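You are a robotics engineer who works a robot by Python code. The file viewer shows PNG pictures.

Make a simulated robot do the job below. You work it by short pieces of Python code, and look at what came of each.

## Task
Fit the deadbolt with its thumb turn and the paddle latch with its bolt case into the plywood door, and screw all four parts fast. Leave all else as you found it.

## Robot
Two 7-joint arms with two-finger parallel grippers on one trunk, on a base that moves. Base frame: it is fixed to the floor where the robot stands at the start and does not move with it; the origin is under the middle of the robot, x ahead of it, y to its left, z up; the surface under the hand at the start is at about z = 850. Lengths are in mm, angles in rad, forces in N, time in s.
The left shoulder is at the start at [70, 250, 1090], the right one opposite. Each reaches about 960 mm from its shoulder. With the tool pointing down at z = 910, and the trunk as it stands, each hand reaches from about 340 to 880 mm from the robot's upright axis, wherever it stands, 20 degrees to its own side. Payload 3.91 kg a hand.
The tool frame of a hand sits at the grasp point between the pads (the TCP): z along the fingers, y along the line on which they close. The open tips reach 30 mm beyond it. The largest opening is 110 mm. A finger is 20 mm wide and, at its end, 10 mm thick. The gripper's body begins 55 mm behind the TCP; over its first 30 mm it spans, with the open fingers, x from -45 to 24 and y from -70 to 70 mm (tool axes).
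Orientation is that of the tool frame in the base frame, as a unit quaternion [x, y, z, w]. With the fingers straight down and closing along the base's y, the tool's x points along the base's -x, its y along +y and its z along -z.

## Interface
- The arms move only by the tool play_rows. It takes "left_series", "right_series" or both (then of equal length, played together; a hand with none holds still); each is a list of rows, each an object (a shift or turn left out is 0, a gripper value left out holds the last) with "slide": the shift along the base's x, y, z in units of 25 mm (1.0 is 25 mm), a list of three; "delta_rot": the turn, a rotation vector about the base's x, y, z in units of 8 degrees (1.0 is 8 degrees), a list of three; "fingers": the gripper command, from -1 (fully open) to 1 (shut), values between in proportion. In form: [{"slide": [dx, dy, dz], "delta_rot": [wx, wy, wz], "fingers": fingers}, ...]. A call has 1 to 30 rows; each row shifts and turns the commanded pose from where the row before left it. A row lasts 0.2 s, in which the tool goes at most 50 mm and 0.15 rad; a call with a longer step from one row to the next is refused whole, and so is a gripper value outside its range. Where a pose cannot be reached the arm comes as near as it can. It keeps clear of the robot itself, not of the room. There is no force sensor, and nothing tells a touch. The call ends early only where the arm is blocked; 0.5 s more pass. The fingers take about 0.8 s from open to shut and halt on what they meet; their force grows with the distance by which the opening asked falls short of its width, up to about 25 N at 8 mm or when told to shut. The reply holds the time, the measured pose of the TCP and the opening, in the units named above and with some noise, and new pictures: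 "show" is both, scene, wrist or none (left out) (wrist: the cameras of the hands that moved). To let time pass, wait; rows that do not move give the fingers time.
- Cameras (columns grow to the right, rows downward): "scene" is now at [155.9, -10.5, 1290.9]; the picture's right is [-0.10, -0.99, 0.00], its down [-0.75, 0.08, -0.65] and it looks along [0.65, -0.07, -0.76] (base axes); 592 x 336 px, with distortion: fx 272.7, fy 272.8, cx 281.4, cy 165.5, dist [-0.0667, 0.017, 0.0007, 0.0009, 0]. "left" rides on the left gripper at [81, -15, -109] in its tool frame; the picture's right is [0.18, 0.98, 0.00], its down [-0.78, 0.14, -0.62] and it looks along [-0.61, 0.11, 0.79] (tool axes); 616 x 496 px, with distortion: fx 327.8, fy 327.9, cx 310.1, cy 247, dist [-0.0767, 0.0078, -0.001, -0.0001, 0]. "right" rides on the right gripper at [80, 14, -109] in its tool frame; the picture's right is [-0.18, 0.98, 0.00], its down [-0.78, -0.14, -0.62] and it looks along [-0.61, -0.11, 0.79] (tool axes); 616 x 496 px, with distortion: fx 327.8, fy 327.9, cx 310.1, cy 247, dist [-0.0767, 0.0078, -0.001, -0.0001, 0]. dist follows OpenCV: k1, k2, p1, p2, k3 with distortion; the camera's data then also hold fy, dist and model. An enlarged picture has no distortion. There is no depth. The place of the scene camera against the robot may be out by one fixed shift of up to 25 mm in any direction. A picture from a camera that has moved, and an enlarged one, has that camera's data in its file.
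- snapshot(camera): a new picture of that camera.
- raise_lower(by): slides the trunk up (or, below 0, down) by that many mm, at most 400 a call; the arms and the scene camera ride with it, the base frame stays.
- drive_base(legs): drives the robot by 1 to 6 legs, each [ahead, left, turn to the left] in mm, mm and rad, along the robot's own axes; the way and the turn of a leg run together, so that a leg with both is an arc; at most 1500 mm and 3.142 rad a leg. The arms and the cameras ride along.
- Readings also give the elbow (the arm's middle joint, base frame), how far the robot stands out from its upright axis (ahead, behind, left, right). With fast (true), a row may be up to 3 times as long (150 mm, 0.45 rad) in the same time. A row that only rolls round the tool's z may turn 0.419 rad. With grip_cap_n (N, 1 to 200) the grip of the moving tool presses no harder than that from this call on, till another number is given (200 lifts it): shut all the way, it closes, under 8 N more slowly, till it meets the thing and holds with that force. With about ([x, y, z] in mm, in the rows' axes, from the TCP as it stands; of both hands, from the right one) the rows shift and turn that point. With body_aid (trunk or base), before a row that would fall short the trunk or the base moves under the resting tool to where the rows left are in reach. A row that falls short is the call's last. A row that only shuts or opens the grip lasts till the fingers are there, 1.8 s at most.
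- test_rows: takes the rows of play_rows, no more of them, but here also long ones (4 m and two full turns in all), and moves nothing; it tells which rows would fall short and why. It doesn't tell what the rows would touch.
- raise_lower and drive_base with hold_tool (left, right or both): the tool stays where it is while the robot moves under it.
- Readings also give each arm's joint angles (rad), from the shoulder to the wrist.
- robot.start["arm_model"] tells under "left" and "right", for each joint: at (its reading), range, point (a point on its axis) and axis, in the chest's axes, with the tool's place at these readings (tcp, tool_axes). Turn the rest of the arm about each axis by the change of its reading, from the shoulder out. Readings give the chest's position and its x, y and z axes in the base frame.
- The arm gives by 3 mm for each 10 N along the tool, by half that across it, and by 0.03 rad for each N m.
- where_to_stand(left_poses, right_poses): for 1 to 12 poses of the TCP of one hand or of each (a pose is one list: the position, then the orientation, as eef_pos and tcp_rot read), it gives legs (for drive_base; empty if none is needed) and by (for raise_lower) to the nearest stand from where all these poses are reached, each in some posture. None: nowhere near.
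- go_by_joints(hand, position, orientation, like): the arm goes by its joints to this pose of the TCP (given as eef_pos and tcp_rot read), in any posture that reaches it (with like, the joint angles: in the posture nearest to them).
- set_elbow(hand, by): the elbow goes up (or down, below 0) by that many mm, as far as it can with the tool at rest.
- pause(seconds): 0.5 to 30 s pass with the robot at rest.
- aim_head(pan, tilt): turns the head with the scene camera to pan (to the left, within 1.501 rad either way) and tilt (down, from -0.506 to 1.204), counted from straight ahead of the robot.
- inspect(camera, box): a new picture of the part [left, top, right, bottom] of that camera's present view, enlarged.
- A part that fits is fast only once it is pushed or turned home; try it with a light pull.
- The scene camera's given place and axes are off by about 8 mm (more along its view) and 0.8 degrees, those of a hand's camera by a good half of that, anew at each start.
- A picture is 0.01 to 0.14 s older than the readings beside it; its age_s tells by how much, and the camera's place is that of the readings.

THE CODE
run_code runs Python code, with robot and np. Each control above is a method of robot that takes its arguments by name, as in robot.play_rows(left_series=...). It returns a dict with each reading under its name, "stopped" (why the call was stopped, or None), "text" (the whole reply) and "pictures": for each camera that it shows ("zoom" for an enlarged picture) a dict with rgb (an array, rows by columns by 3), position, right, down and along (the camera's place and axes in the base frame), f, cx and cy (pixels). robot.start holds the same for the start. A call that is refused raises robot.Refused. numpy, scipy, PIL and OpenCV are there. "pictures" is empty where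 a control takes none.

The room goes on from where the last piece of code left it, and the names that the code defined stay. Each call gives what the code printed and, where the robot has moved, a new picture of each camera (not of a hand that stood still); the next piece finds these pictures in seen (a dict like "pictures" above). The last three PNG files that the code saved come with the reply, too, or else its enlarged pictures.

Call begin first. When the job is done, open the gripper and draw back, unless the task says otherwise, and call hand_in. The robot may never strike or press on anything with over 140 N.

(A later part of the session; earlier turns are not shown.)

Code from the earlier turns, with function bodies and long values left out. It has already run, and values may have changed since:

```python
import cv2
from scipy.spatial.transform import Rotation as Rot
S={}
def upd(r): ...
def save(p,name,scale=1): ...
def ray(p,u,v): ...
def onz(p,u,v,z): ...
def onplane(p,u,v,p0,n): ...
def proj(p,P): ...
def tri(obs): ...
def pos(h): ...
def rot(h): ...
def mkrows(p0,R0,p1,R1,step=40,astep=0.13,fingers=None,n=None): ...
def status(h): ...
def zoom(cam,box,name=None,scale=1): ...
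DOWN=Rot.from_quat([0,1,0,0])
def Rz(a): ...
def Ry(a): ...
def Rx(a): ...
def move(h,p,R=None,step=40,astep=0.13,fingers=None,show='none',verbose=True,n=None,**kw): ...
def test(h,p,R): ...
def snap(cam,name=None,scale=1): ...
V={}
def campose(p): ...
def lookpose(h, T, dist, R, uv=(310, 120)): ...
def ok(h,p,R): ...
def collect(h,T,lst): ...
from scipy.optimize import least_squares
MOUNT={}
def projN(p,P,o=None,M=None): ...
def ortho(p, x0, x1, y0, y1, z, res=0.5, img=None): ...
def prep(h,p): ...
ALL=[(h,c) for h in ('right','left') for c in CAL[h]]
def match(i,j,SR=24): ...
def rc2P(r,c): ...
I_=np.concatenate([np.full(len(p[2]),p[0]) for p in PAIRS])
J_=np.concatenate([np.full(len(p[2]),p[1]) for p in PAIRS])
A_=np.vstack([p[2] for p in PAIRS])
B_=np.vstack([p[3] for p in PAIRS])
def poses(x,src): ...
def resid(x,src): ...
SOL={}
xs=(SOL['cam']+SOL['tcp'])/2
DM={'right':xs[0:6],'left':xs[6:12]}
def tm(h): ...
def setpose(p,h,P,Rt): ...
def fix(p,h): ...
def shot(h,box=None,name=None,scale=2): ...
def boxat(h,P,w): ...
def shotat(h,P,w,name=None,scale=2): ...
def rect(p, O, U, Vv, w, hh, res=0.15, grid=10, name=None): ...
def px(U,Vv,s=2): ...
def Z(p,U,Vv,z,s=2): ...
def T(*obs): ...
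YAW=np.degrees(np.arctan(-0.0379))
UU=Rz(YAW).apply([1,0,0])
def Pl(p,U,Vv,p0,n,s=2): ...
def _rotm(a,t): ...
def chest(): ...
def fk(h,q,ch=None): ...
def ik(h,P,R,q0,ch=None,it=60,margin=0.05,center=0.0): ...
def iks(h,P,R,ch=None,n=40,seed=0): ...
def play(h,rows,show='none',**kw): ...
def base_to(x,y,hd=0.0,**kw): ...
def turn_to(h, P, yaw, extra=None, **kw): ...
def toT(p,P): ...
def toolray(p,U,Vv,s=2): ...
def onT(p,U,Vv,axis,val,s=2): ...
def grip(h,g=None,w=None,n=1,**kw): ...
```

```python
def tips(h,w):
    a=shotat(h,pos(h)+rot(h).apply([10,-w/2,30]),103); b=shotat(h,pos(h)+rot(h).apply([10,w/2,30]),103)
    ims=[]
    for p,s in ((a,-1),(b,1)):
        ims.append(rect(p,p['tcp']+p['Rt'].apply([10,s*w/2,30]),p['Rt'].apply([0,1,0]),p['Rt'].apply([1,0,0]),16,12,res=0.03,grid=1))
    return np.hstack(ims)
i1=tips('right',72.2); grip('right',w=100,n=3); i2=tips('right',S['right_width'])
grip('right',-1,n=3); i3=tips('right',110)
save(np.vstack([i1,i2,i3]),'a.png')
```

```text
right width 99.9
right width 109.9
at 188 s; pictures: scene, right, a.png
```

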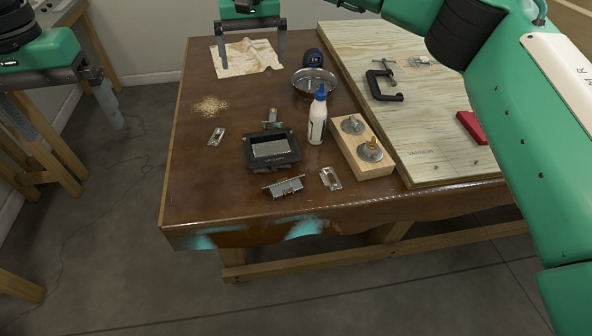

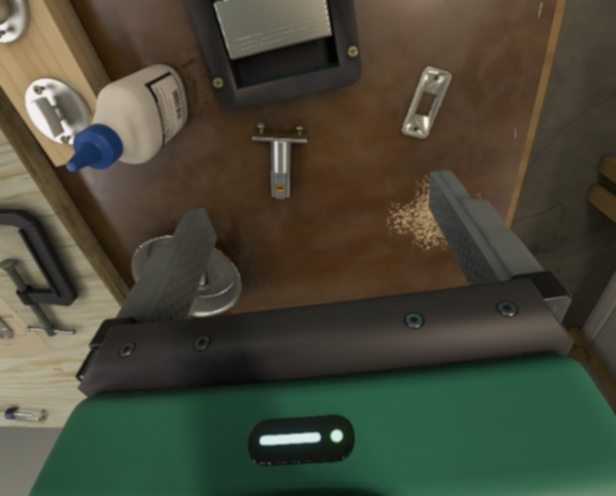

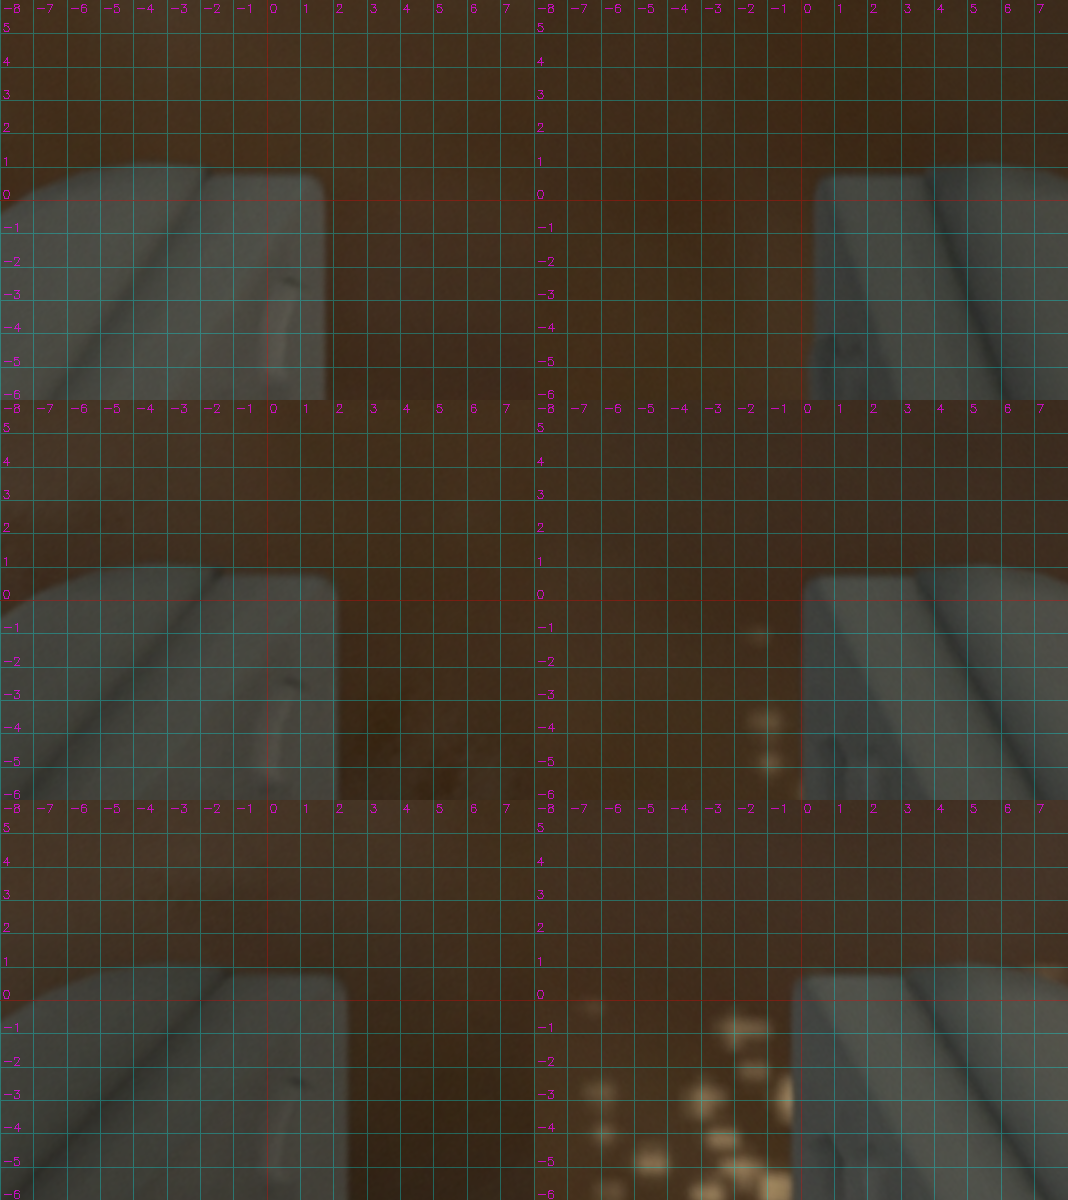

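```python
def adj(h,dt):
    t,R=MOUNT[h]; DM[h]=DM[h].copy(); DM[h][:3]+=R.inv().apply(dt)
adj('right',[0.5,-0.65,-1.5]); print(tm('right')[0])
V['bot_r']=shot('right')
move('right',[330,-200,1180],DOWN)
base_to(-80,-130)
i3=tips('left',110); grip('left',w=60,n=3); i2=tips('left',S['left_width']); grip('left',w=20,n=3); i1=tips('left',S['left_width']); grip('left',w=75,n=3)
save(np.vstack([i1,i2,i3]),'a.png')
move('left',[590,30,1090],DOWN); upd(robot.pause(seconds=0.5))
V['bot_l']=shot('left'); V['db_e']=shotat('left',[670,-25,862],103,'b.png')
```

```text
[  83.25   12.39 -107.71]
right at [ 328.4 -199.8 1180.1] err [-1.6  0.2  0.1] rot err [ 0.34  0.23 -0.11] w 109.9
base [-81.2, -129.4, 0.002] chest [-75.7, -129.9, 1176.0]
left width 60.1
left width 20.2
left width 74.5
left at [ 591.7   28.  1089.5] err [ 1.7 -2.  -0.5] rot err [0.   0.46 0.  ] w 74.5
at 199 s; pictures: scene, right, left, a.png, b.png
```

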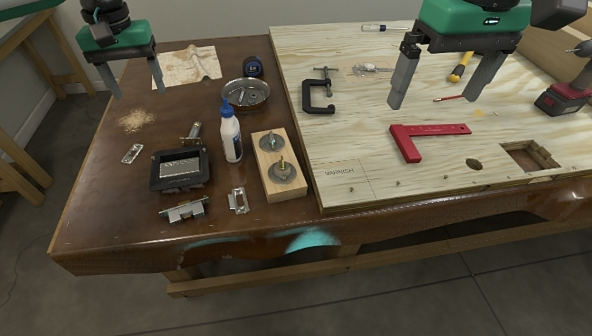

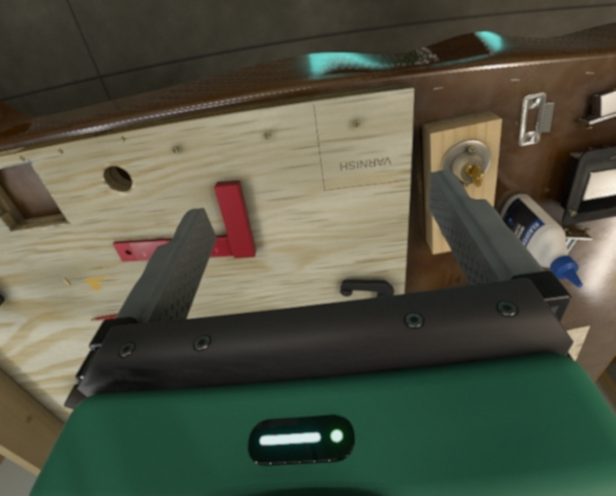

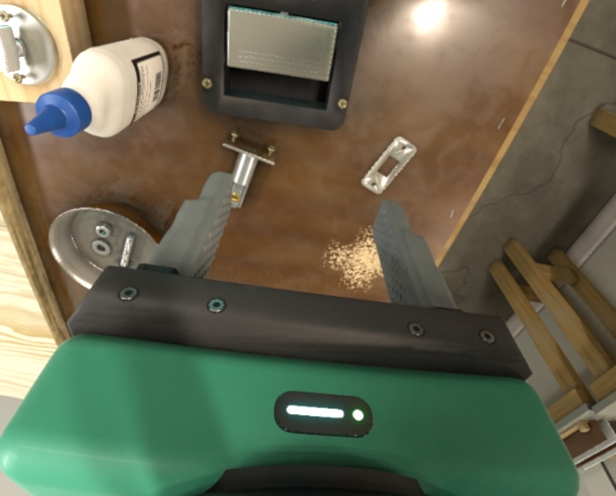

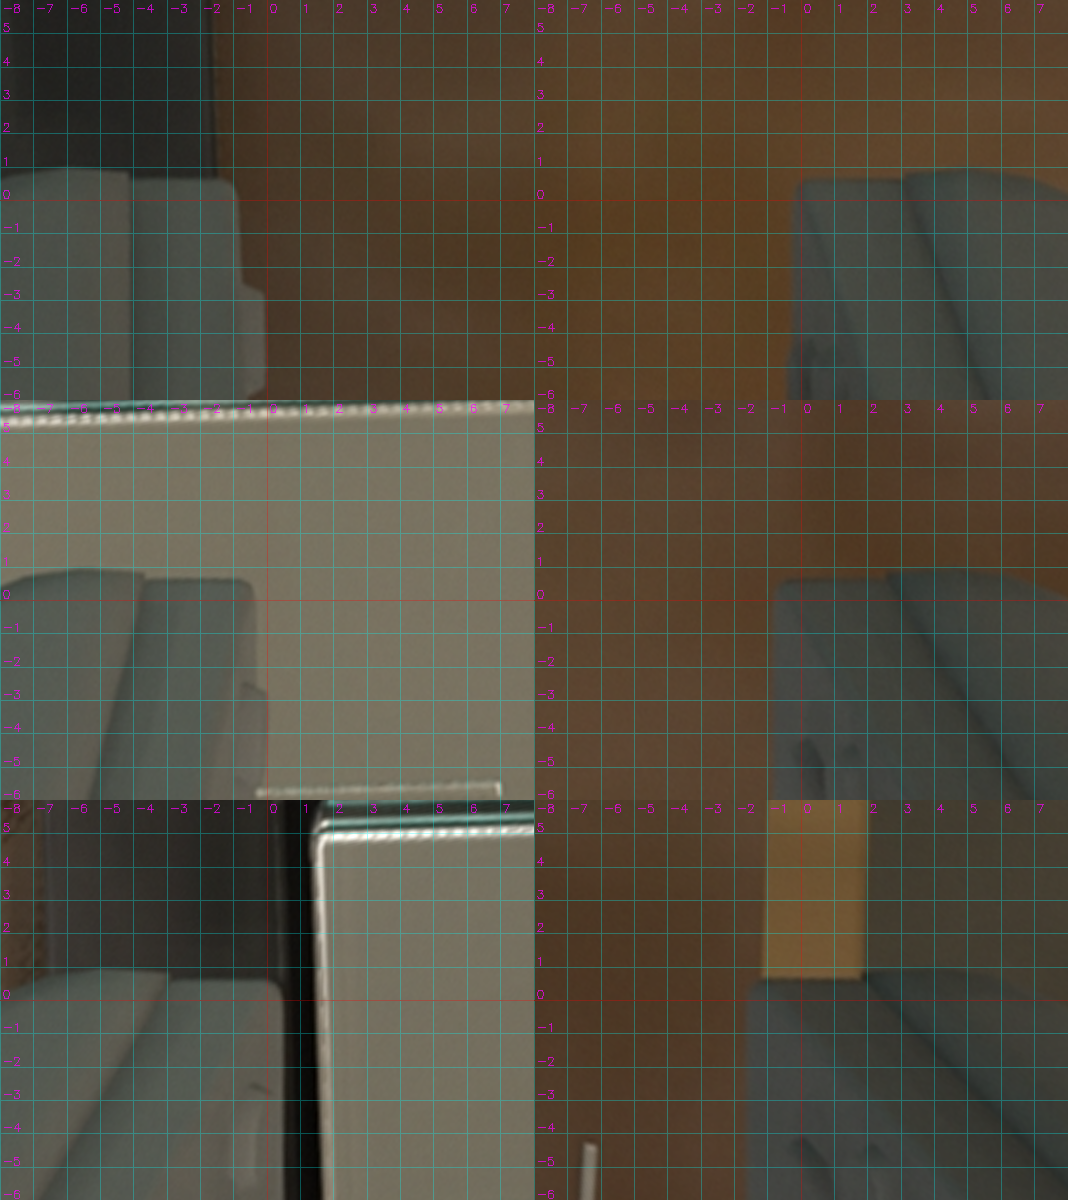

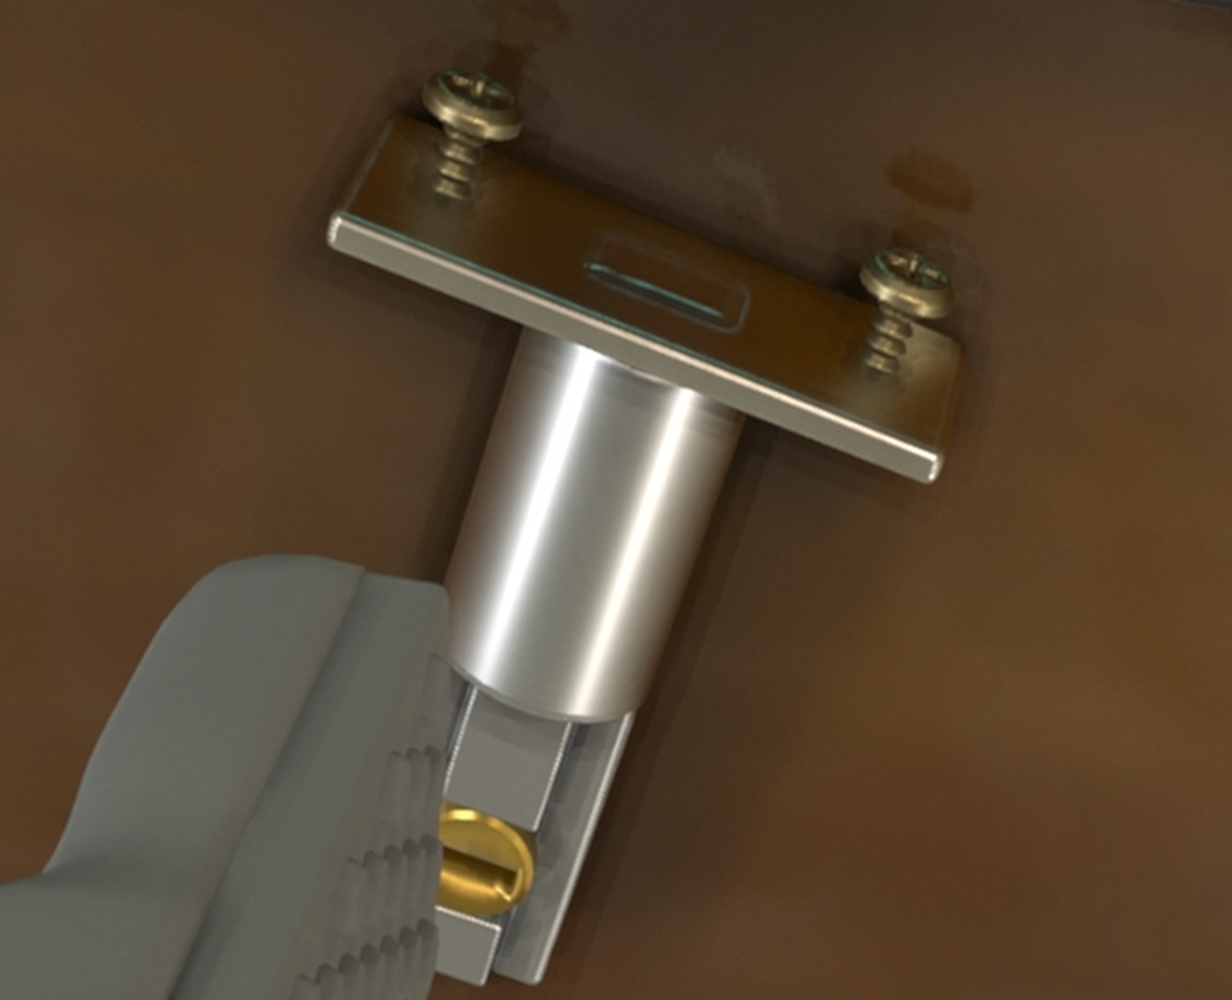

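```python
adj('right',[-0.5,-0.2,1.5]); adj('left',[0,0.4,0])
e=V['db_e']
A=Z(e,326,245,874);Bq=Z(e,935,486,874); print(A,Bq,np.linalg.norm(A-Bq))
print('bottle tip',tri([(V['bot_l'],28,129),(V['bot_r'],70,168)]))
print('bottle base',onz(V['bot_l'],140,72,850),onz(V['bot_r'],160,97,850))
print('paddle far corners',onz(V['bot_l'],205,113,880),onz(V['bot_l'],341,128,880))
print('thumb',onz(V['bot_r'],52,112,885))
yaw=-12.8; pit=3.9
Rdb=Rz(yaw)*Ry(pit)
ptop=(A+Bq)/2; pc=ptop-Rdb.apply([0,0,12.3]); print('plate back centre',pc)
Rg=Rdb*DOWN; Pg=pc+Rdb.apply([-6,0,24.5]); print(Pg)
move('left',Pg+[0,0,170],Rg); move('left',Pg+[0,0,45],Rg); upd(robot.pause(seconds=0.5))
V['db_f']=shotat('left',pc+[20,0,0],220,'a.png'); print(S['left_elbow'])
```

```text
[643.46 -51.15 874.  ] [655.96   3.39 874.  ] 55.94788041904323
bottle tip (array([ 592.42, -138.46, 1016.68]), [0.12, 0.12])
bottle base [ 590.67 -140.27  850.  ] [ 588.4  -140.22  850.  ]
paddle far corners [611.23 -67.87 880.  ] [602.46  63.36 880.  ]
thumb [ 573.04 -239.31  885.  ]
plate back centre [648.89 -23.69 861.73]
[644.68 -22.74 886.58]
left at [ 643.5  -20.9 1056.4] err [-1.18  1.84 -0.18] rot err [-0.23 -0.18  0.05] w 74.5
left at [646.5 -23.9 931.4] err [ 1.82 -1.16 -0.18] rot err [-0.11 -0.2   0.16] w 74.5
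[377.1, 212.1, 1190.9]
at 203 s; pictures: scene, left, a.png
```

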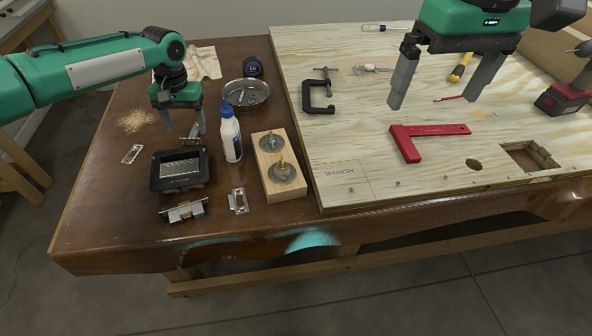

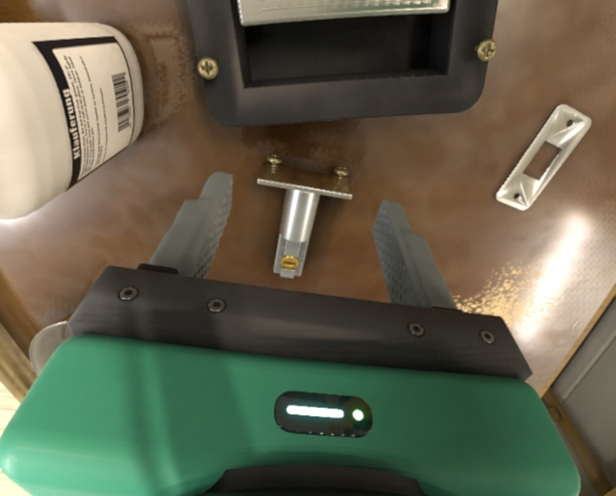

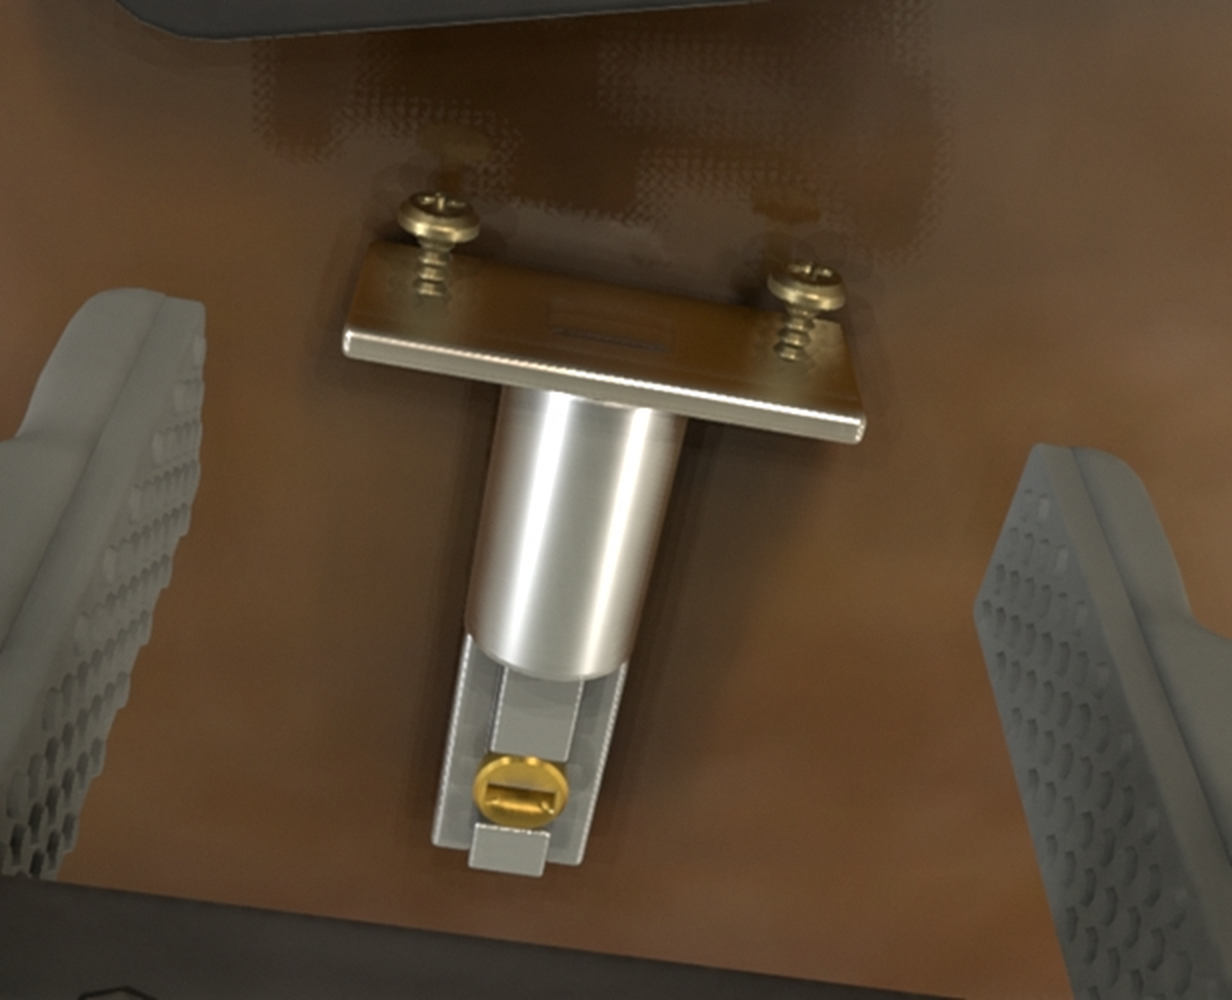

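```python
def fitpose(obs,P0,R0,prior=None):
    # obs: list of (picture, model point, U, V) with 2x pixel coordinates
    def f(x):
        R=Rot.from_rotvec(x[3:]/100)*R0
        r=np.concatenate([projN(p,P0+x[:3]+R.apply(m))-np.array(px(U,Vv)) for p,m,U,Vv in obs])
        return r if prior is None else np.concatenate([r,x*prior])
    s=least_squares(f,np.zeros(6)); return P0+s.x[:3],Rot.from_rotvec(s.x[3:]/100)*R0,np.abs(s.fun).max()
def dbmodel(g):
    L,h,w,h2,hx,hz=g
    return dict(tbR=(0,-28,12.5),tbL=(0,28,12.5),tfR=(-3,-28,12.5),tfL=(-3,28,12.5),bfR=(-3,-28,-12.5),bfL=(-3,28,-12.5),ribR=(L,-5,h),ribL=(L,5,h),wR=(L,-w,h2),wL=(L,w,h2),hub=(hx,0,hz))
obsdb={'db_f':dict(tbR=(342,358),tbL=(863,445),tfR=(342,331),tfL=(867,418),bfR=(372,242),ribR=(468,868),ribL=(543,878),wR=(431,846),wL=(582,866),hub=(521,792)),
 'db_e':dict(tbR=(326,245),tbL=(935,486),tfR=(332,212),tfL=(945,454),bfR=(392,116),bfL=(964,345),ribL=(487,986),wL=(541,985)),
 'db_d':dict(tbR=(277,319),tbL=(916,352),tfR=(276,284),tfL=(917,318),hub=(608,896),wR=(510,994)),
 'db_c':dict(tbL=(592,102),tfL=(593,69),ribL=(333,773),ribR=(233,770),wL=(386,756),wR=(185,749),hub=(283,651)),
 'db_b':dict(ribL=(956,224),ribR=(1055,229),wL=(896,218),wR=(1103,228),hub=(981,384),tbL=(642,986))}
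ks=list(obsdb)
def f(x):
    M=dbmodel(x[:6]); R=Rot.from_rotvec(x[9:12]/100)*Rdb; r=[]
    for i,k in enumerate(ks):
        off=x[12+3*i:15+3*i]; r.append(off*1.0)
        for n,(U,Vv) in obsdb[k].items(): r.append(projN(V[k],pc+x[6:9]+off+R.apply(M[n]))-np.array(px(U,Vv)))
    return np.concatenate(r)
s=least_squares(f,np.concatenate([[73,7,10,3.5,59.5,7],np.zeros(6+3*len(ks))]))
print(s.x[:6],pc+s.x[6:9],(Rot.from_rotvec(s.x[9:12]/100)*Rdb).as_euler('ZYX',degrees=True),s.x[12:].reshape(-1,3),s.fun.std())
DB=dbmodel(s.x[:6]); Rdb2=Rot.from_rotvec(s.x[9:12]/100)*Rdb; pc2=pc+s.x[6:9]+s.x[12:15]
print('in tool',toT(V['db_f'],pc2),(V['db_f']['Rt'].inv()*Rdb2*DOWN).as_rotvec(degrees=True))
```

```text
[72.84  4.62 10.2   1.05 59.29  4.63] [650.   -22.93 860.07] [-12.97   0.39  -0.28] [[ 0.17 -0.74 -0.32]
 [ 0.11 -1.2   0.03]
 [-0.    1.4  -0.08]
 [ 0.08  1.35  0.02]
 [-0.36 -0.81  0.35]] 0.5833829287519662
in tool [-8.29  0.54 70.76] [ 0.25 -3.38  0.36]
at 203 s; pictures: none, as the robot has not moved
```

```python
def rel(h,d,w=None,step=40,fingers=None,n=None,verbose=True,**kw):
    Rw=Rot.identity() if w is None else w
    r=play(h,mkrows(np.zeros(3),Rot.identity(),np.array(d,float),Rw,step=step,fingers=fingers,n=n),**kw)
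    if verbose: print(h,'at',pos(h),'w',S[h+'_width'])
    return r
f_=V['db_f']
Rdb=Rz(-12.95)*Ry(2.2); Rg=Rdb*DOWN
ptop=pc2+Rdb2.apply([0,0,12.5]); Pg=ptop+Rdb.apply([-6,0,13.5]); print(Pg)
rel('left',Pg-f_['tcp'],Rg*f_['Rt'].inv(),step=10); upd(robot.pause(seconds=0.5))
V['db_g']=shotat('left',pc2+[20,0,0],260,'a.png')
```

```text
[644.93 -22.4  885.97]
left at [644.3 -20.2 886.8] w 74.5
at 205 s; pictures: scene, left, a.png
```

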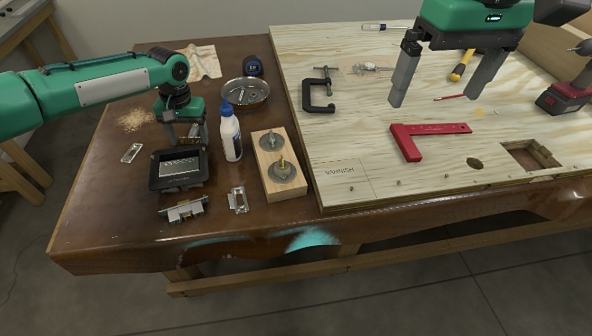

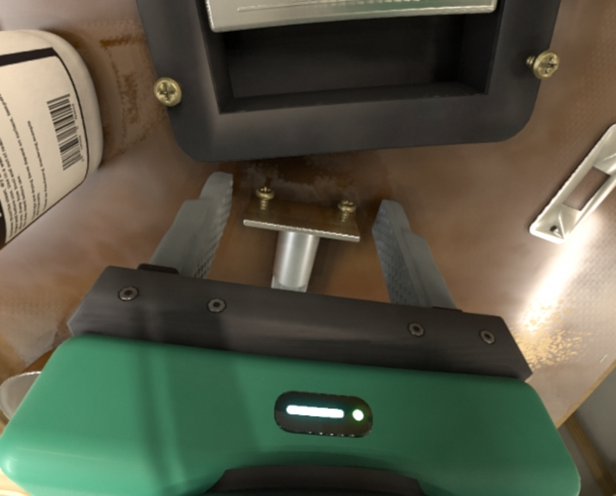

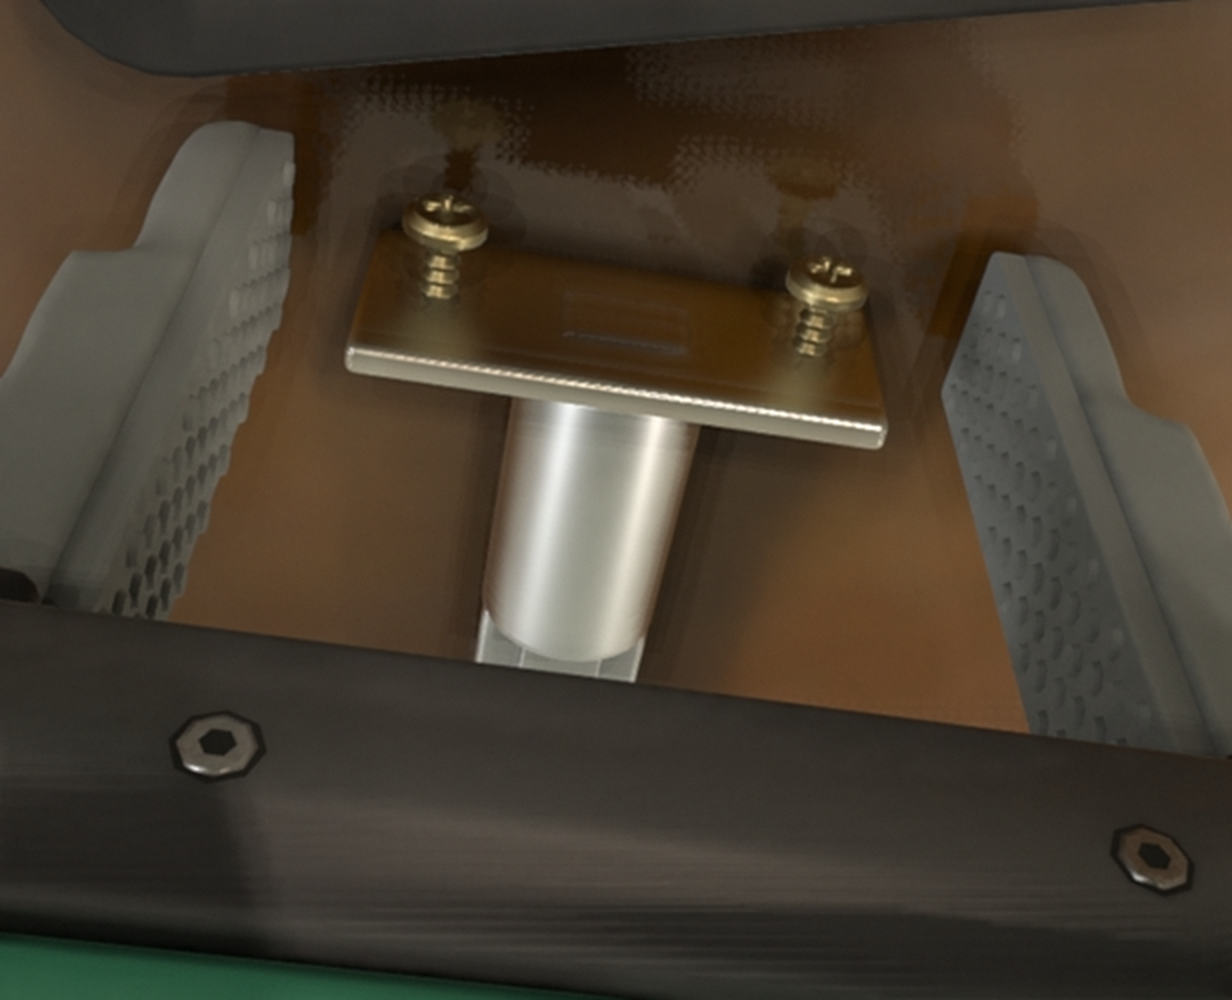

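```python
g=V['db_g']; print(onT(g,345,373,2,13.5),onT(g,883,450,2,13.5))
grip('left',w=59,n=2); grip('left',1,n=3,grip_cap_n=30)
V['db_h']=shot('left',boxat('left',pc2+[20,0,0],260))
rel('left',[0,0,40],step=10); rel('left',[0,0,170])
upd(robot.pause(seconds=0.5))
V['db_i']=shotat('left',pos('left')+rot('left').apply([-20,0,25]),260,'a.png'); status('left'); status('right')
```

```text
[ -5.95 -28.31  13.5 ] [-5.42 27.02 13.5 ]
left width 58.6
left width 56.6
left at [643.2 -21.4 928.1] w 56.6
left at [ 644.   -21.9 1096.8] w 56.6
left pos [ 644.3  -21.6 1096.7] x [-0.97  0.23  0.04] z [-0.04  0.01 -1.  ] w 56.6 q [1.841, 0.293, -1.763, 1.077, 1.873, -1.63, 0.532]
right pos [ 351.5 -424.  1180.8] x [-1. -0.  0.] z [-0.    0.01 -1.  ] w 109.9 q [1.944, 1.107, -1.412, 2.122, -1.148, 1.883, -2.04]
at 210 s; pictures: scene, left, a.png
```

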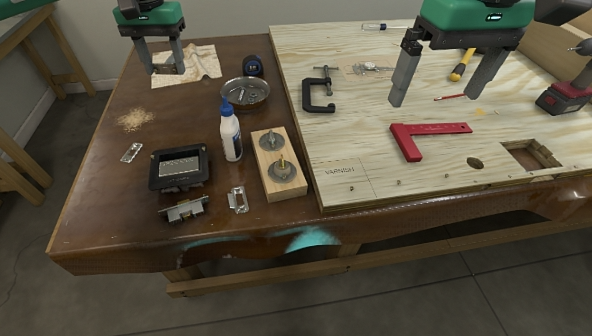

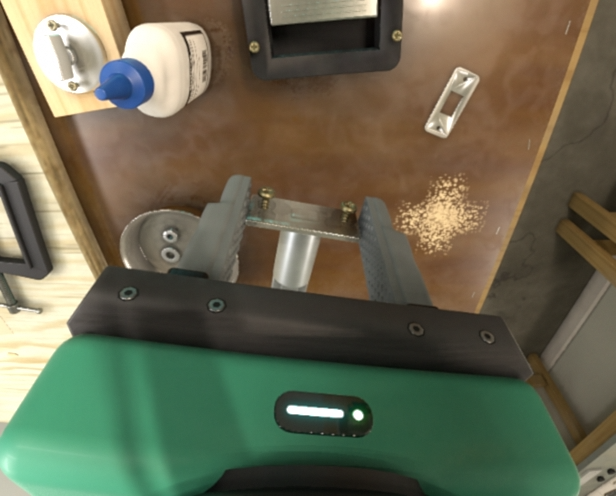

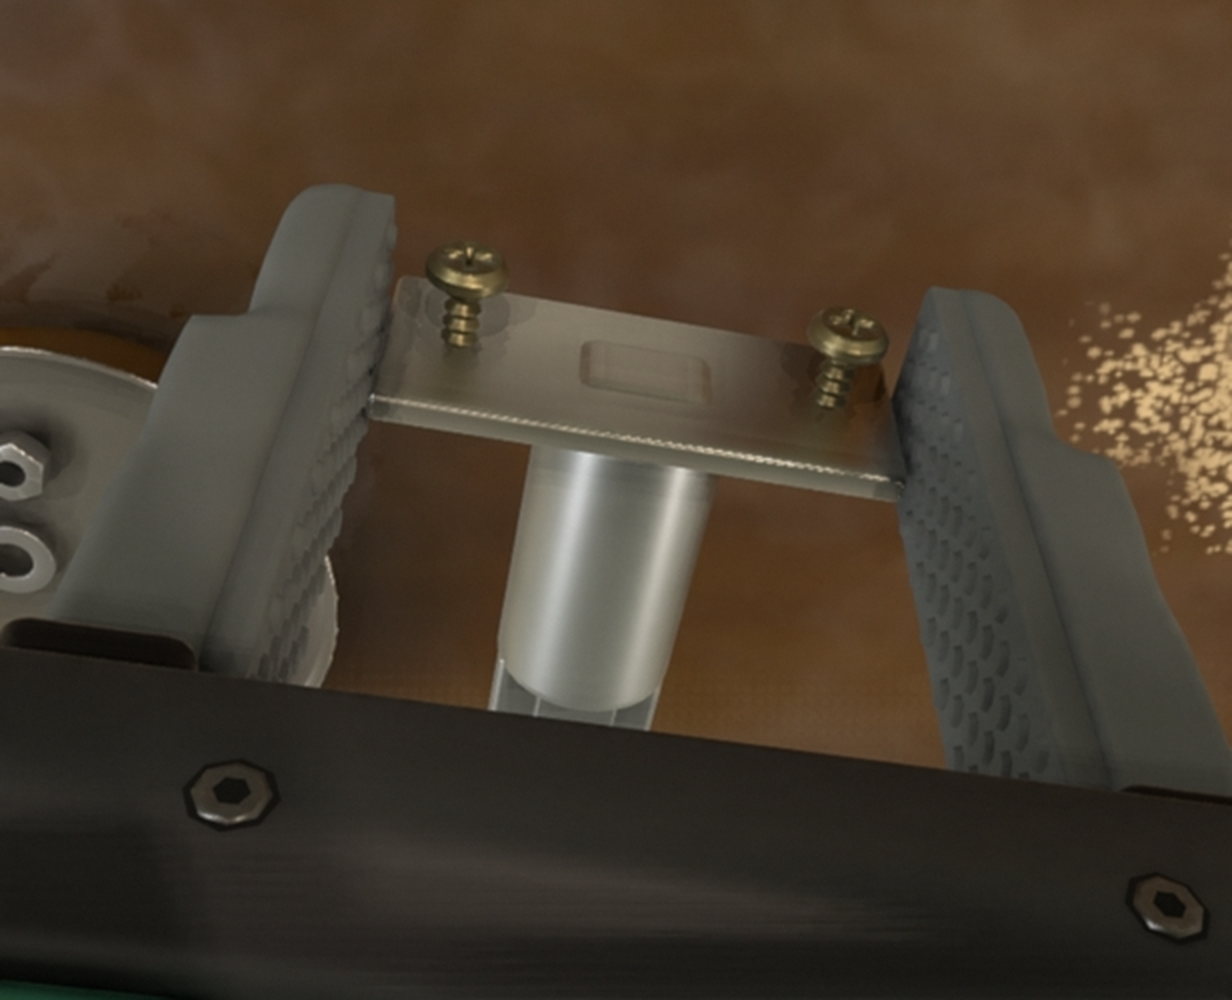

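```python
HI=np.array([0 if h=='right' else 1 for h,c in ALL])
def resid2(x):
    xx=x[6:]; Os=[];Ms=[]
    for k,(h,c) in enumerate(ALL):
        d=xx[0:6] if h=='right' else xx[6:12]; e=xx[15+6*k:21+6*k]
        o,Mc=BASEP[k]; Os.append(o+Mc@d[:3]+e[:3]); Ms.append(cv2.Rodrigues(e[3:]/1000)[0]@Mc@cv2.Rodrigues(d[3:]/1000)[0])
    Os=np.array(Os);Ms=np.array(Ms); n=np.array([xx[13]/1000,xx[14]/1000,1]); p0=np.array([440,-760,xx[12]])
    def hit(k,q):
        q=q.copy(); q[:,:2]=q[:,:2]*(1+x[HI[k]][:,None]/100)+x[2:6].reshape(2,2)[HI[k]]/328
        o=Os[k]; d=np.einsum('nij,nj->ni',Ms[k],q); return o+d*(((p0-o)@n)/(d@n))[:,None]
    r=((hit(I_,A_)-hit(J_,B_))[:,:2]*[1,0.5]).ravel()
    r=np.sign(r)*np.sqrt(2*0.04*(np.sqrt(1+r*r/0.04)-1))
    return np.concatenate([r,xx[15:]*np.tile([1,1,1,.6,.6,.6],len(ALL))*0.5,xx[13:15]*0.5,x[2:6]*0.05])
BASEP=[]
for h,c in ALL:
    oc,Rc=campose(c['p']); R1=Rc*MOUNT[h][1].inv(); P1=oc-R1.apply(MOUNT[h][0]); Rt=Rot.from_quat([R1.as_quat(),c['q']/np.linalg.norm(c['q'])]).mean()
    BASEP.append(((P1+c['pos'])/2+Rt.apply(MOUNT[h][0]),(Rt*MOUNT[h][1]).as_matrix()))
s=least_squares(resid2,np.concatenate([np.zeros(6),xs]),method='lm',max_nfev=3000)
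print(s.x[:6],s.x[6:21],s.cost,s.x[21:].reshape(-1,6).std(0))
C=np.linalg.inv(s.jac.T@s.jac)*0.25**2; print(np.sqrt(np.diag(C))[:21])
```

```text
[ 0.04 -0.22  0.71  0.52  0.66  0.72] [ -2.14  -2.32  -1.23   0.35  -1.25  -5.62   0.68  -0.53  -6.04  -0.34   4.75  -4.26 884.88  -0.12   0.01] 182.78465352024412 [0.47 0.57 0.56 0.52 0.54 0.75]
[0.08 0.08 0.14 0.25 0.12 0.24 0.19 0.39 0.65 0.79 0.59 0.6  0.21 0.39 0.68 0.72 0.6  0.6  0.45 0.36 0.35]
at 210 s; pictures: none, as the robot has not moved
```

```python
DM={'right':s.x[6:12].copy(),'left':s.x[12:18].copy()}
_fix=fix
def fix(p,h):
    q=_fix(p,h); q['cx']=q['cx']-0.5; q['cy']=q['cy']-0.5; return q
for k,p in V.items():
    if 'hand' in p:
        q=setpose(p,p['hand'],p['tcp'],p['Rt']); q['cx']-=0.5; q['cy']-=0.5; V[k]=q
print(tm('right')[0],tm('left')[0])
print(onT(V['f0'],607,248,2,33),onT(V['fR'],657,222,2,33),onT(V['fL'],234,238,2,33),onT(V['fL'],212,635,2,33))
g=V['db_i']; print(onT(g,395,196,2,33),onT(g,925,288,2,33))
p=V['cut_a']
for n,(u,v) in dict(NR=(139,291),NL=(981,151),FL=(971,803),FR=(346,884)).items(): print(n,Z(p,u,v,885))
print(T((V['bore_f'],1022,580),(V['bore_a'],916,261)))
def chest_at(x,y,hd,z): return np.array([x+4*np.cos(hd),y+4*np.sin(hd),z]),Rz(np.degrees(hd)).as_matrix()
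Rins=Rz(YAW)*DOWN
for bx,by,hd,z in [(-150,-480,-0.35,1150),(-200,-550,-0.35,1150),(-200,-550,0,1150)]:
    ch=chest_at(bx,by,hd,z)
    for P in ([270,-704,892],[345,-704,892],[340,-874,892]):
        q,o=ik('left',np.array(P,float),Rins,S['left_joint angles'],ch); print(bx,by,hd,P,o,q,fk('left',q,ch)[2][3])
```

```text
[  83.23   12.63 -108.  ] [  84.67  -14.49 -113.76]
[ 8.89  0.08 33.  ] [  8.86 -55.39  33.  ] [ 8.88 55.75 33.  ] [-10.32  55.73  33.  ]
[  9.17 -29.38  33.  ] [ 8.83 28.42 33.  ]
NR [ 362.52 -928.8   885.  ]
NL [ 366.64 -820.98  885.  ]
FL [ 464.28 -824.71  885.  ]
FR [ 459.97 -932.5   885.  ]
(array([ 363.37, -670.42,  883.81]), [0.1, 0.1])
-150 -480 -0.35 [270, -704, 892] True [ 1.73  0.12 -1.93  1.78  1.67 -1.21  1.92] [ 382.71 -375.27 1210.44]
-150 -480 -0.35 [345, -704, 892] True [ 1.71  0.18 -1.92  1.63  1.7  -1.24  1.72] [ 389.19 -355.49 1199.73]
-150 -480 -0.35 [340, -874, 892] True [ 1.62 -0.26 -1.88  0.99  1.8  -1.33  1.53] [ 317.74 -513.83 1166.04]
-200 -550 -0.35 [270, -704, 892] True [ 1.74  0.33 -1.95  1.87  1.64 -1.22  1.81] [ 346.76 -364.29 1208.39]
-200 -550 -0.35 [345, -704, 892] True [ 1.71  0.36 -1.94  1.69  1.67 -1.24  1.6 ] [ 348.62 -352.4  1198.79]
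-200 -550 -0.35 [340, -874, 892] True [ 1.65 -0.06 -1.89  1.17  1.78 -1.3   1.5 ] [ 309.19 -516.82 1175.62]
-200 -550 0 [270, -704, 892] True [ 1.7  -0.08 -1.88  1.57  1.71 -1.25  1.57] [ 264.17 -351.65 1196.44]
-200 -550 0 [345, -704, 892] True [ 1.66 -0.09 -1.88  1.34  1.74 -1.29  1.36] [ 264.87 -356.51 1182.62]
-200 -550 0 [340, -874, 892] False [ 1.58 -0.35 -1.88  0.85  1.79 -1.36  1.44] [ 238.77 -455.33 1150.  ]
at 210 s; pictures: none, as the robot has not moved
```

```python
move('left',[420,-20,1110],Rz(18)*DOWN)
base_to(-230,-130); base_to(-220,-540,-0.35)
r=upd(robot.aim_head(pan=0.0,tilt=0.75)); status('left'); status('right'); print(S['right_elbow'],S['left_elbow'])
```

```text
left at [ 419.2  -21.5 1110.1] err [-0.8 -1.5  0.1] rot err [ 0.58 -0.02  0.06] w 56.6
base [-230.4, -127.1, -0.001] chest [-223.7, -129.7, 1173.7]
base [-293.9, -540.6, -0.355] chest [-289.4, -542.4, 1174.2]
left pos [ 213.  -613.  1110.9] x [-1.    0.04 -0.  ] z [ 0.    0.01 -1.  ] w 56.6 q [2.026, 0.599, -1.765, 1.953, 1.937, -1.506, 1.618]
right pos [   8.6 -967.8 1180.4] x [-0.94  0.35  0.01] z [-0.    0.01 -1.  ] w 109.9 q [1.943, 1.107, -1.412, 2.122, -1.15, 1.881, -2.042]
[-266.5, -1191.3, 1250.8] [222.3, -241.6, 1324.9]
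at 218 s; pictures: scene, right, left
```

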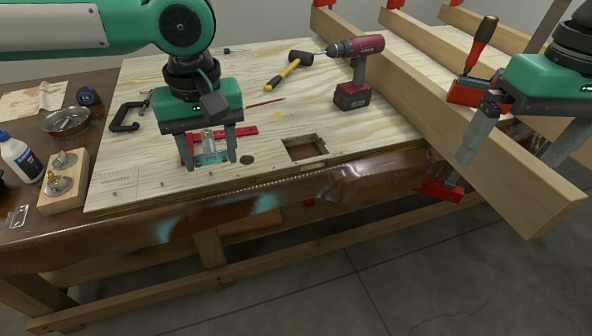

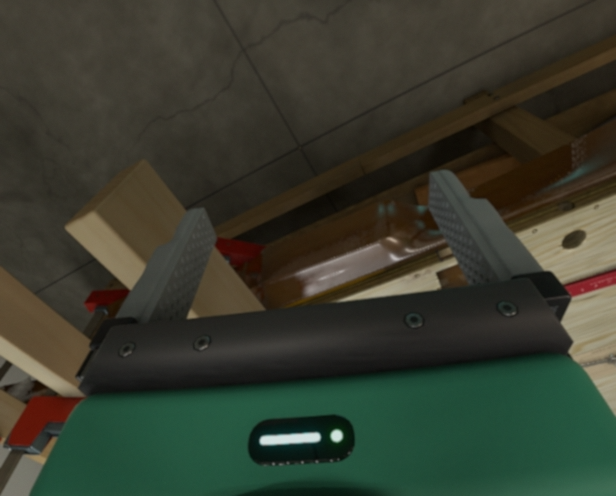

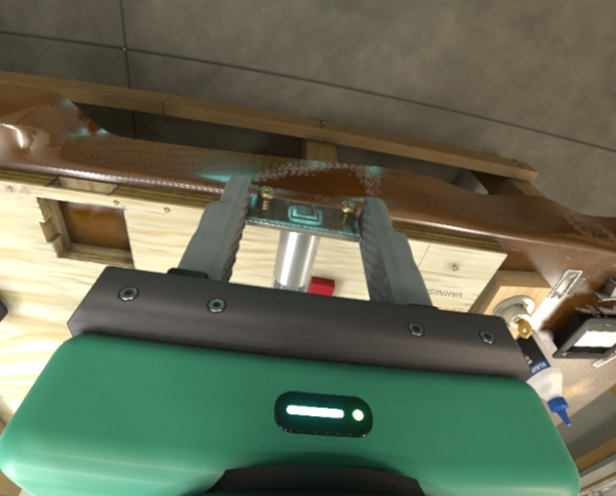

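```python
def base_to(x,y,hd=None,**kw):
    bx,by,bh=S['robot x, y, heading']; d=Rz(-np.degrees(bh)).apply([x-bx,y-by,0])
    legs=[[float(d[0]),float(d[1]),0.0]] if np.linalg.norm(d)>8 else []
    if hd is not None and abs(hd-bh)>0.02: legs.append([0,0,float(hd-bh)])
    if not legs: return
    r=upd(robot.drive_base(legs=legs,**kw)); print('base',S['robot x, y, heading'],'chest',S['chest position']); return r
sc=seen['scene']; rr=shot('right')
print('beam bottom near corner',tri([(sc,531,239),(rr,143,160)]),'top near',tri([(sc,571,208),(rr,82,216)]))
print('clamp jaw',tri([(sc,448,100),(rr,6,444)]))
print('drill tip',onz(sc,312,53,1065))
base_to(-200,-550)
BORE=np.array([354.0,-704.2,867.3])
Pl_=BORE-UU*(6+73+25)+[0,0,26]; print(Pl_)
move('left',Pl_+[0,0,60],Rins); move('left',Pl_,Rins)
# right camera: from the right side, looking along +y
for yaw,pit in ((90,-55),(75,-55),(90,-35),(-90,90)):
    Rr=Rz(yaw)*Ry(pit)*DOWN; Pr=lookpose('right',BORE-UU*45,260,Rr,uv=(310,130))
    so=iks('right',Pr,Rr,n=20); print(yaw,pit,Pr,[(round(a,2),b,c.round()) for a,b,c in so[:3]])
```

```text
beam bottom near corner (array([  -39.3 , -1193.11,   897.27]), [6.44, 6.44]) top near (array([  -32.18, -1280.54,   952.  ]), [4.87, 4.87])
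clamp jaw (array([-172.08, -561.84, 1396.42]), [12.93, 12.93])
drill tip [ 635.63 -986.98 1065.  ]
base [-197.8, -547.9, -0.354] chest [-196.0, -552.1, 1174.2]
[ 250.07 -700.26  893.3 ]
left at [ 253.  -702.7  951.7] err [ 2.93 -2.44 -1.6 ] rot err [ 0.23  0.11 -0.24] w 56.6
left at [ 249.6 -699.8  894.6] err [-0.47  0.46  1.3 ] rot err [-0.35 -0.11  0.22] w 56.6
90 -55 [ 308.38 -815.78  945.49] [(0.62, array([ 0.92,  0.58, -0.91,  1.59,  1.9 , -1.39, -1.13]), array([  -31., -1099.,   977.])), (0.48, array([ 0.8 ,  0.49, -0.71,  1.59,  1.76, -1.53, -1.1 ]), array([  -30., -1067.,   937.])), (0.29, array([ 1.82,  0.56, -2.28,  1.59, -0.12,  0.85,  1.31]), array([   27., -1114.,  1248.]))]
75 -55 [ 279.08 -811.76  945.49] [(0.68, array([ 0.93,  0.76, -1.04,  1.84,  1.85, -1.04, -0.89]), array([  -81., -1142.,  1004.])), (0.58, array([ 0.61,  0.51, -0.55,  1.84,  1.56, -1.43, -0.83]), array([  -82., -1059.,   896.])), (0.23, array([ 0.48,  0.21, -0.22,  1.84,  1.31, -1.77, -0.88]), array([ -61., -951.,  837.]))]
90 -35 [ 308.38 -782.21  979.52] [(0.58, array([ 1.17,  0.55, -1.12,  1.7 ,  1.72, -1.43, -0.86]), array([   18., -1103.,  1046.])), (0.46, array([ 1.06,  0.49, -0.97,  1.7 ,  1.62, -1.55, -0.85]), array([   18., -1084.,  1010.])), (0.11, array([ 0.82,  0.26, -0.56,  1.71,  1.33, -1.9 , -0.88]), array([  25., -997.,  921.]))]
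-90 90 [ 309.68 -840.15  868.23] [(0.73, array([ 1.2 ,  0.61, -1.78,  1.23, -0.01,  1.28, -2.09]), array([   -2., -1119.,  1047.])), (0.62, array([ 0.79,  0.56, -1.03,  1.23, -0.6 ,  1.39, -1.73]), array([  -51., -1081.,   936.])), (0.61, array([ 0.77,  0.54, -0.98,  1.23, -0.64,  1.4 , -1.71]), array([  -53., -1077.,   930.]))]
at 223 s; pictures: scene, right, left
```

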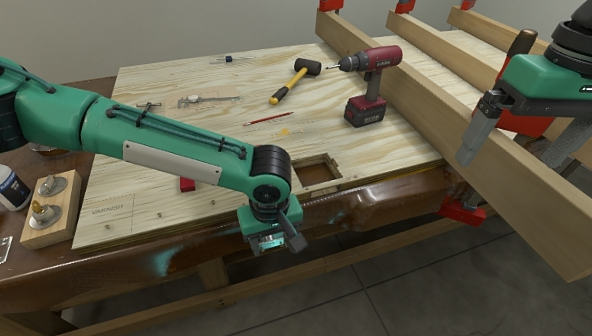

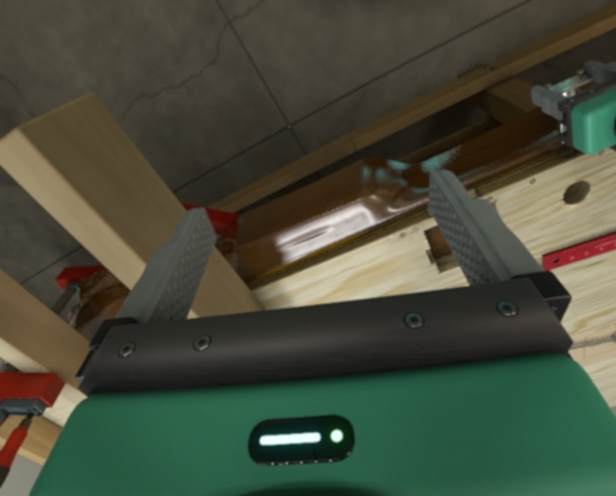

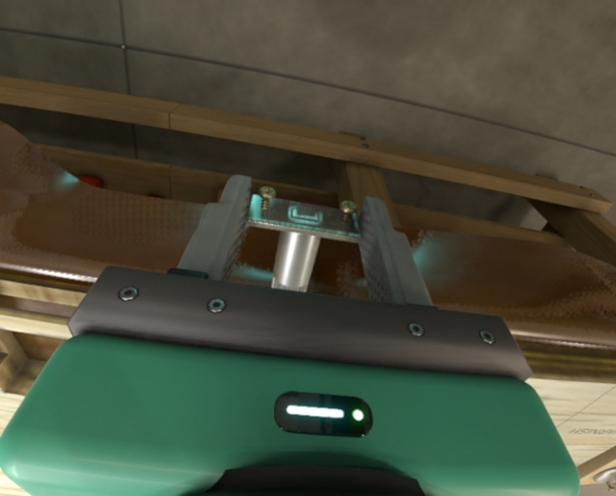

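```python
move('right',[200,-930,1150],Rz(-130)*DOWN); move('right',[250,-930,1150],Rz(-270)*DOWN); status('right')
Rr=Rz(90)*Ry(-45)*DOWN; Pr=lookpose('right',BORE-UU*45,310,Rr,uv=(310,130)); print(Pr,ok('right',Pr,Rr))
q,o=ik('right',Pr,Rr,S['right_joint angles']); print(o,q,fk('right',q)[2][3:6],S['right_elbow'])
```

```text
right at [ 200.2 -930.3 1151. ] err [ 0.2 -0.3  1. ] rot err [0.26 0.25 0.05] w 109.9
right at [ 251.2 -929.9 1148.2] err [ 1.2  0.1 -1.8] rot err [ 0.08  0.57 -0.32] w 109.9
right pos [ 251.2 -929.9 1148.2] x [-0.01 -1.   -0.  ] z [-0.01  0.   -1.  ] w 109.9 q [2.161, 0.719, -1.913, 1.801, -1.133, 1.546, 2.218]
[ 305.56 -845.03  986.51] (True, 'every row is in reach')
True [ 1.6   0.73 -1.75  1.64 -0.8   1.07  1.86] [[  -16.55 -1153.06  1179.52]
 [   93.65 -1109.04  1160.93]
 [  305.49  -979.35  1120.9 ]] [-60.3, -1131.1, 1343.8]
at 231 s; pictures: scene, right
```

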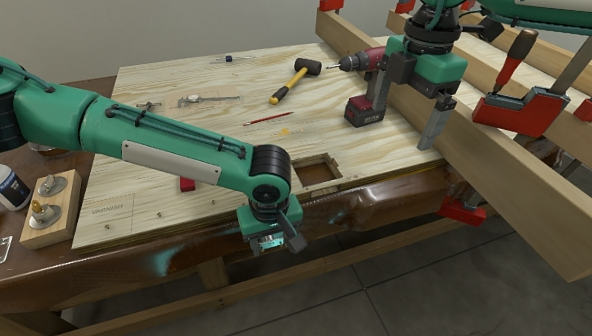

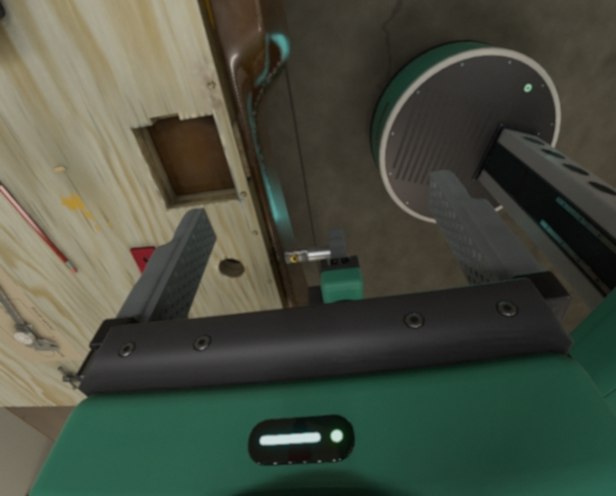

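```python
sc=seen['scene']
a=tri([(sc,450,214),(rr,0,0)]) if 0 else None
for n,(u,v) in dict(jawtip=(474,118),jawback=(565,97),handletop=(528,33),bar=(590,20),beamtop=(575,190)).items(): print(n,onplane(sc,u,v,[0,-1235,0],[0,1,0]))
print('beam foot line',onz(sc,444,158,885),onz(sc,386,97,885),onz(sc,317,33,885))
V['ins_a']=shotat('right',BORE-UU*30,140,'a.png'); LP_a=shot('left')
```

```text
jawtip [  305.84 -1235.    1031.86]
jawback [  175.55 -1235.    1158.42]
handletop [  292.38 -1235.    1233.64]
bar [  215.86 -1235.    1275.73]
beamtop [   65.52 -1235.    1022.41]
beam foot line [  326.19 -1235.02   885.  ] [  672.11 -1289.24   885.  ] [ 1435.41 -1374.07   885.  ]
at 231 s; pictures: a.png
```

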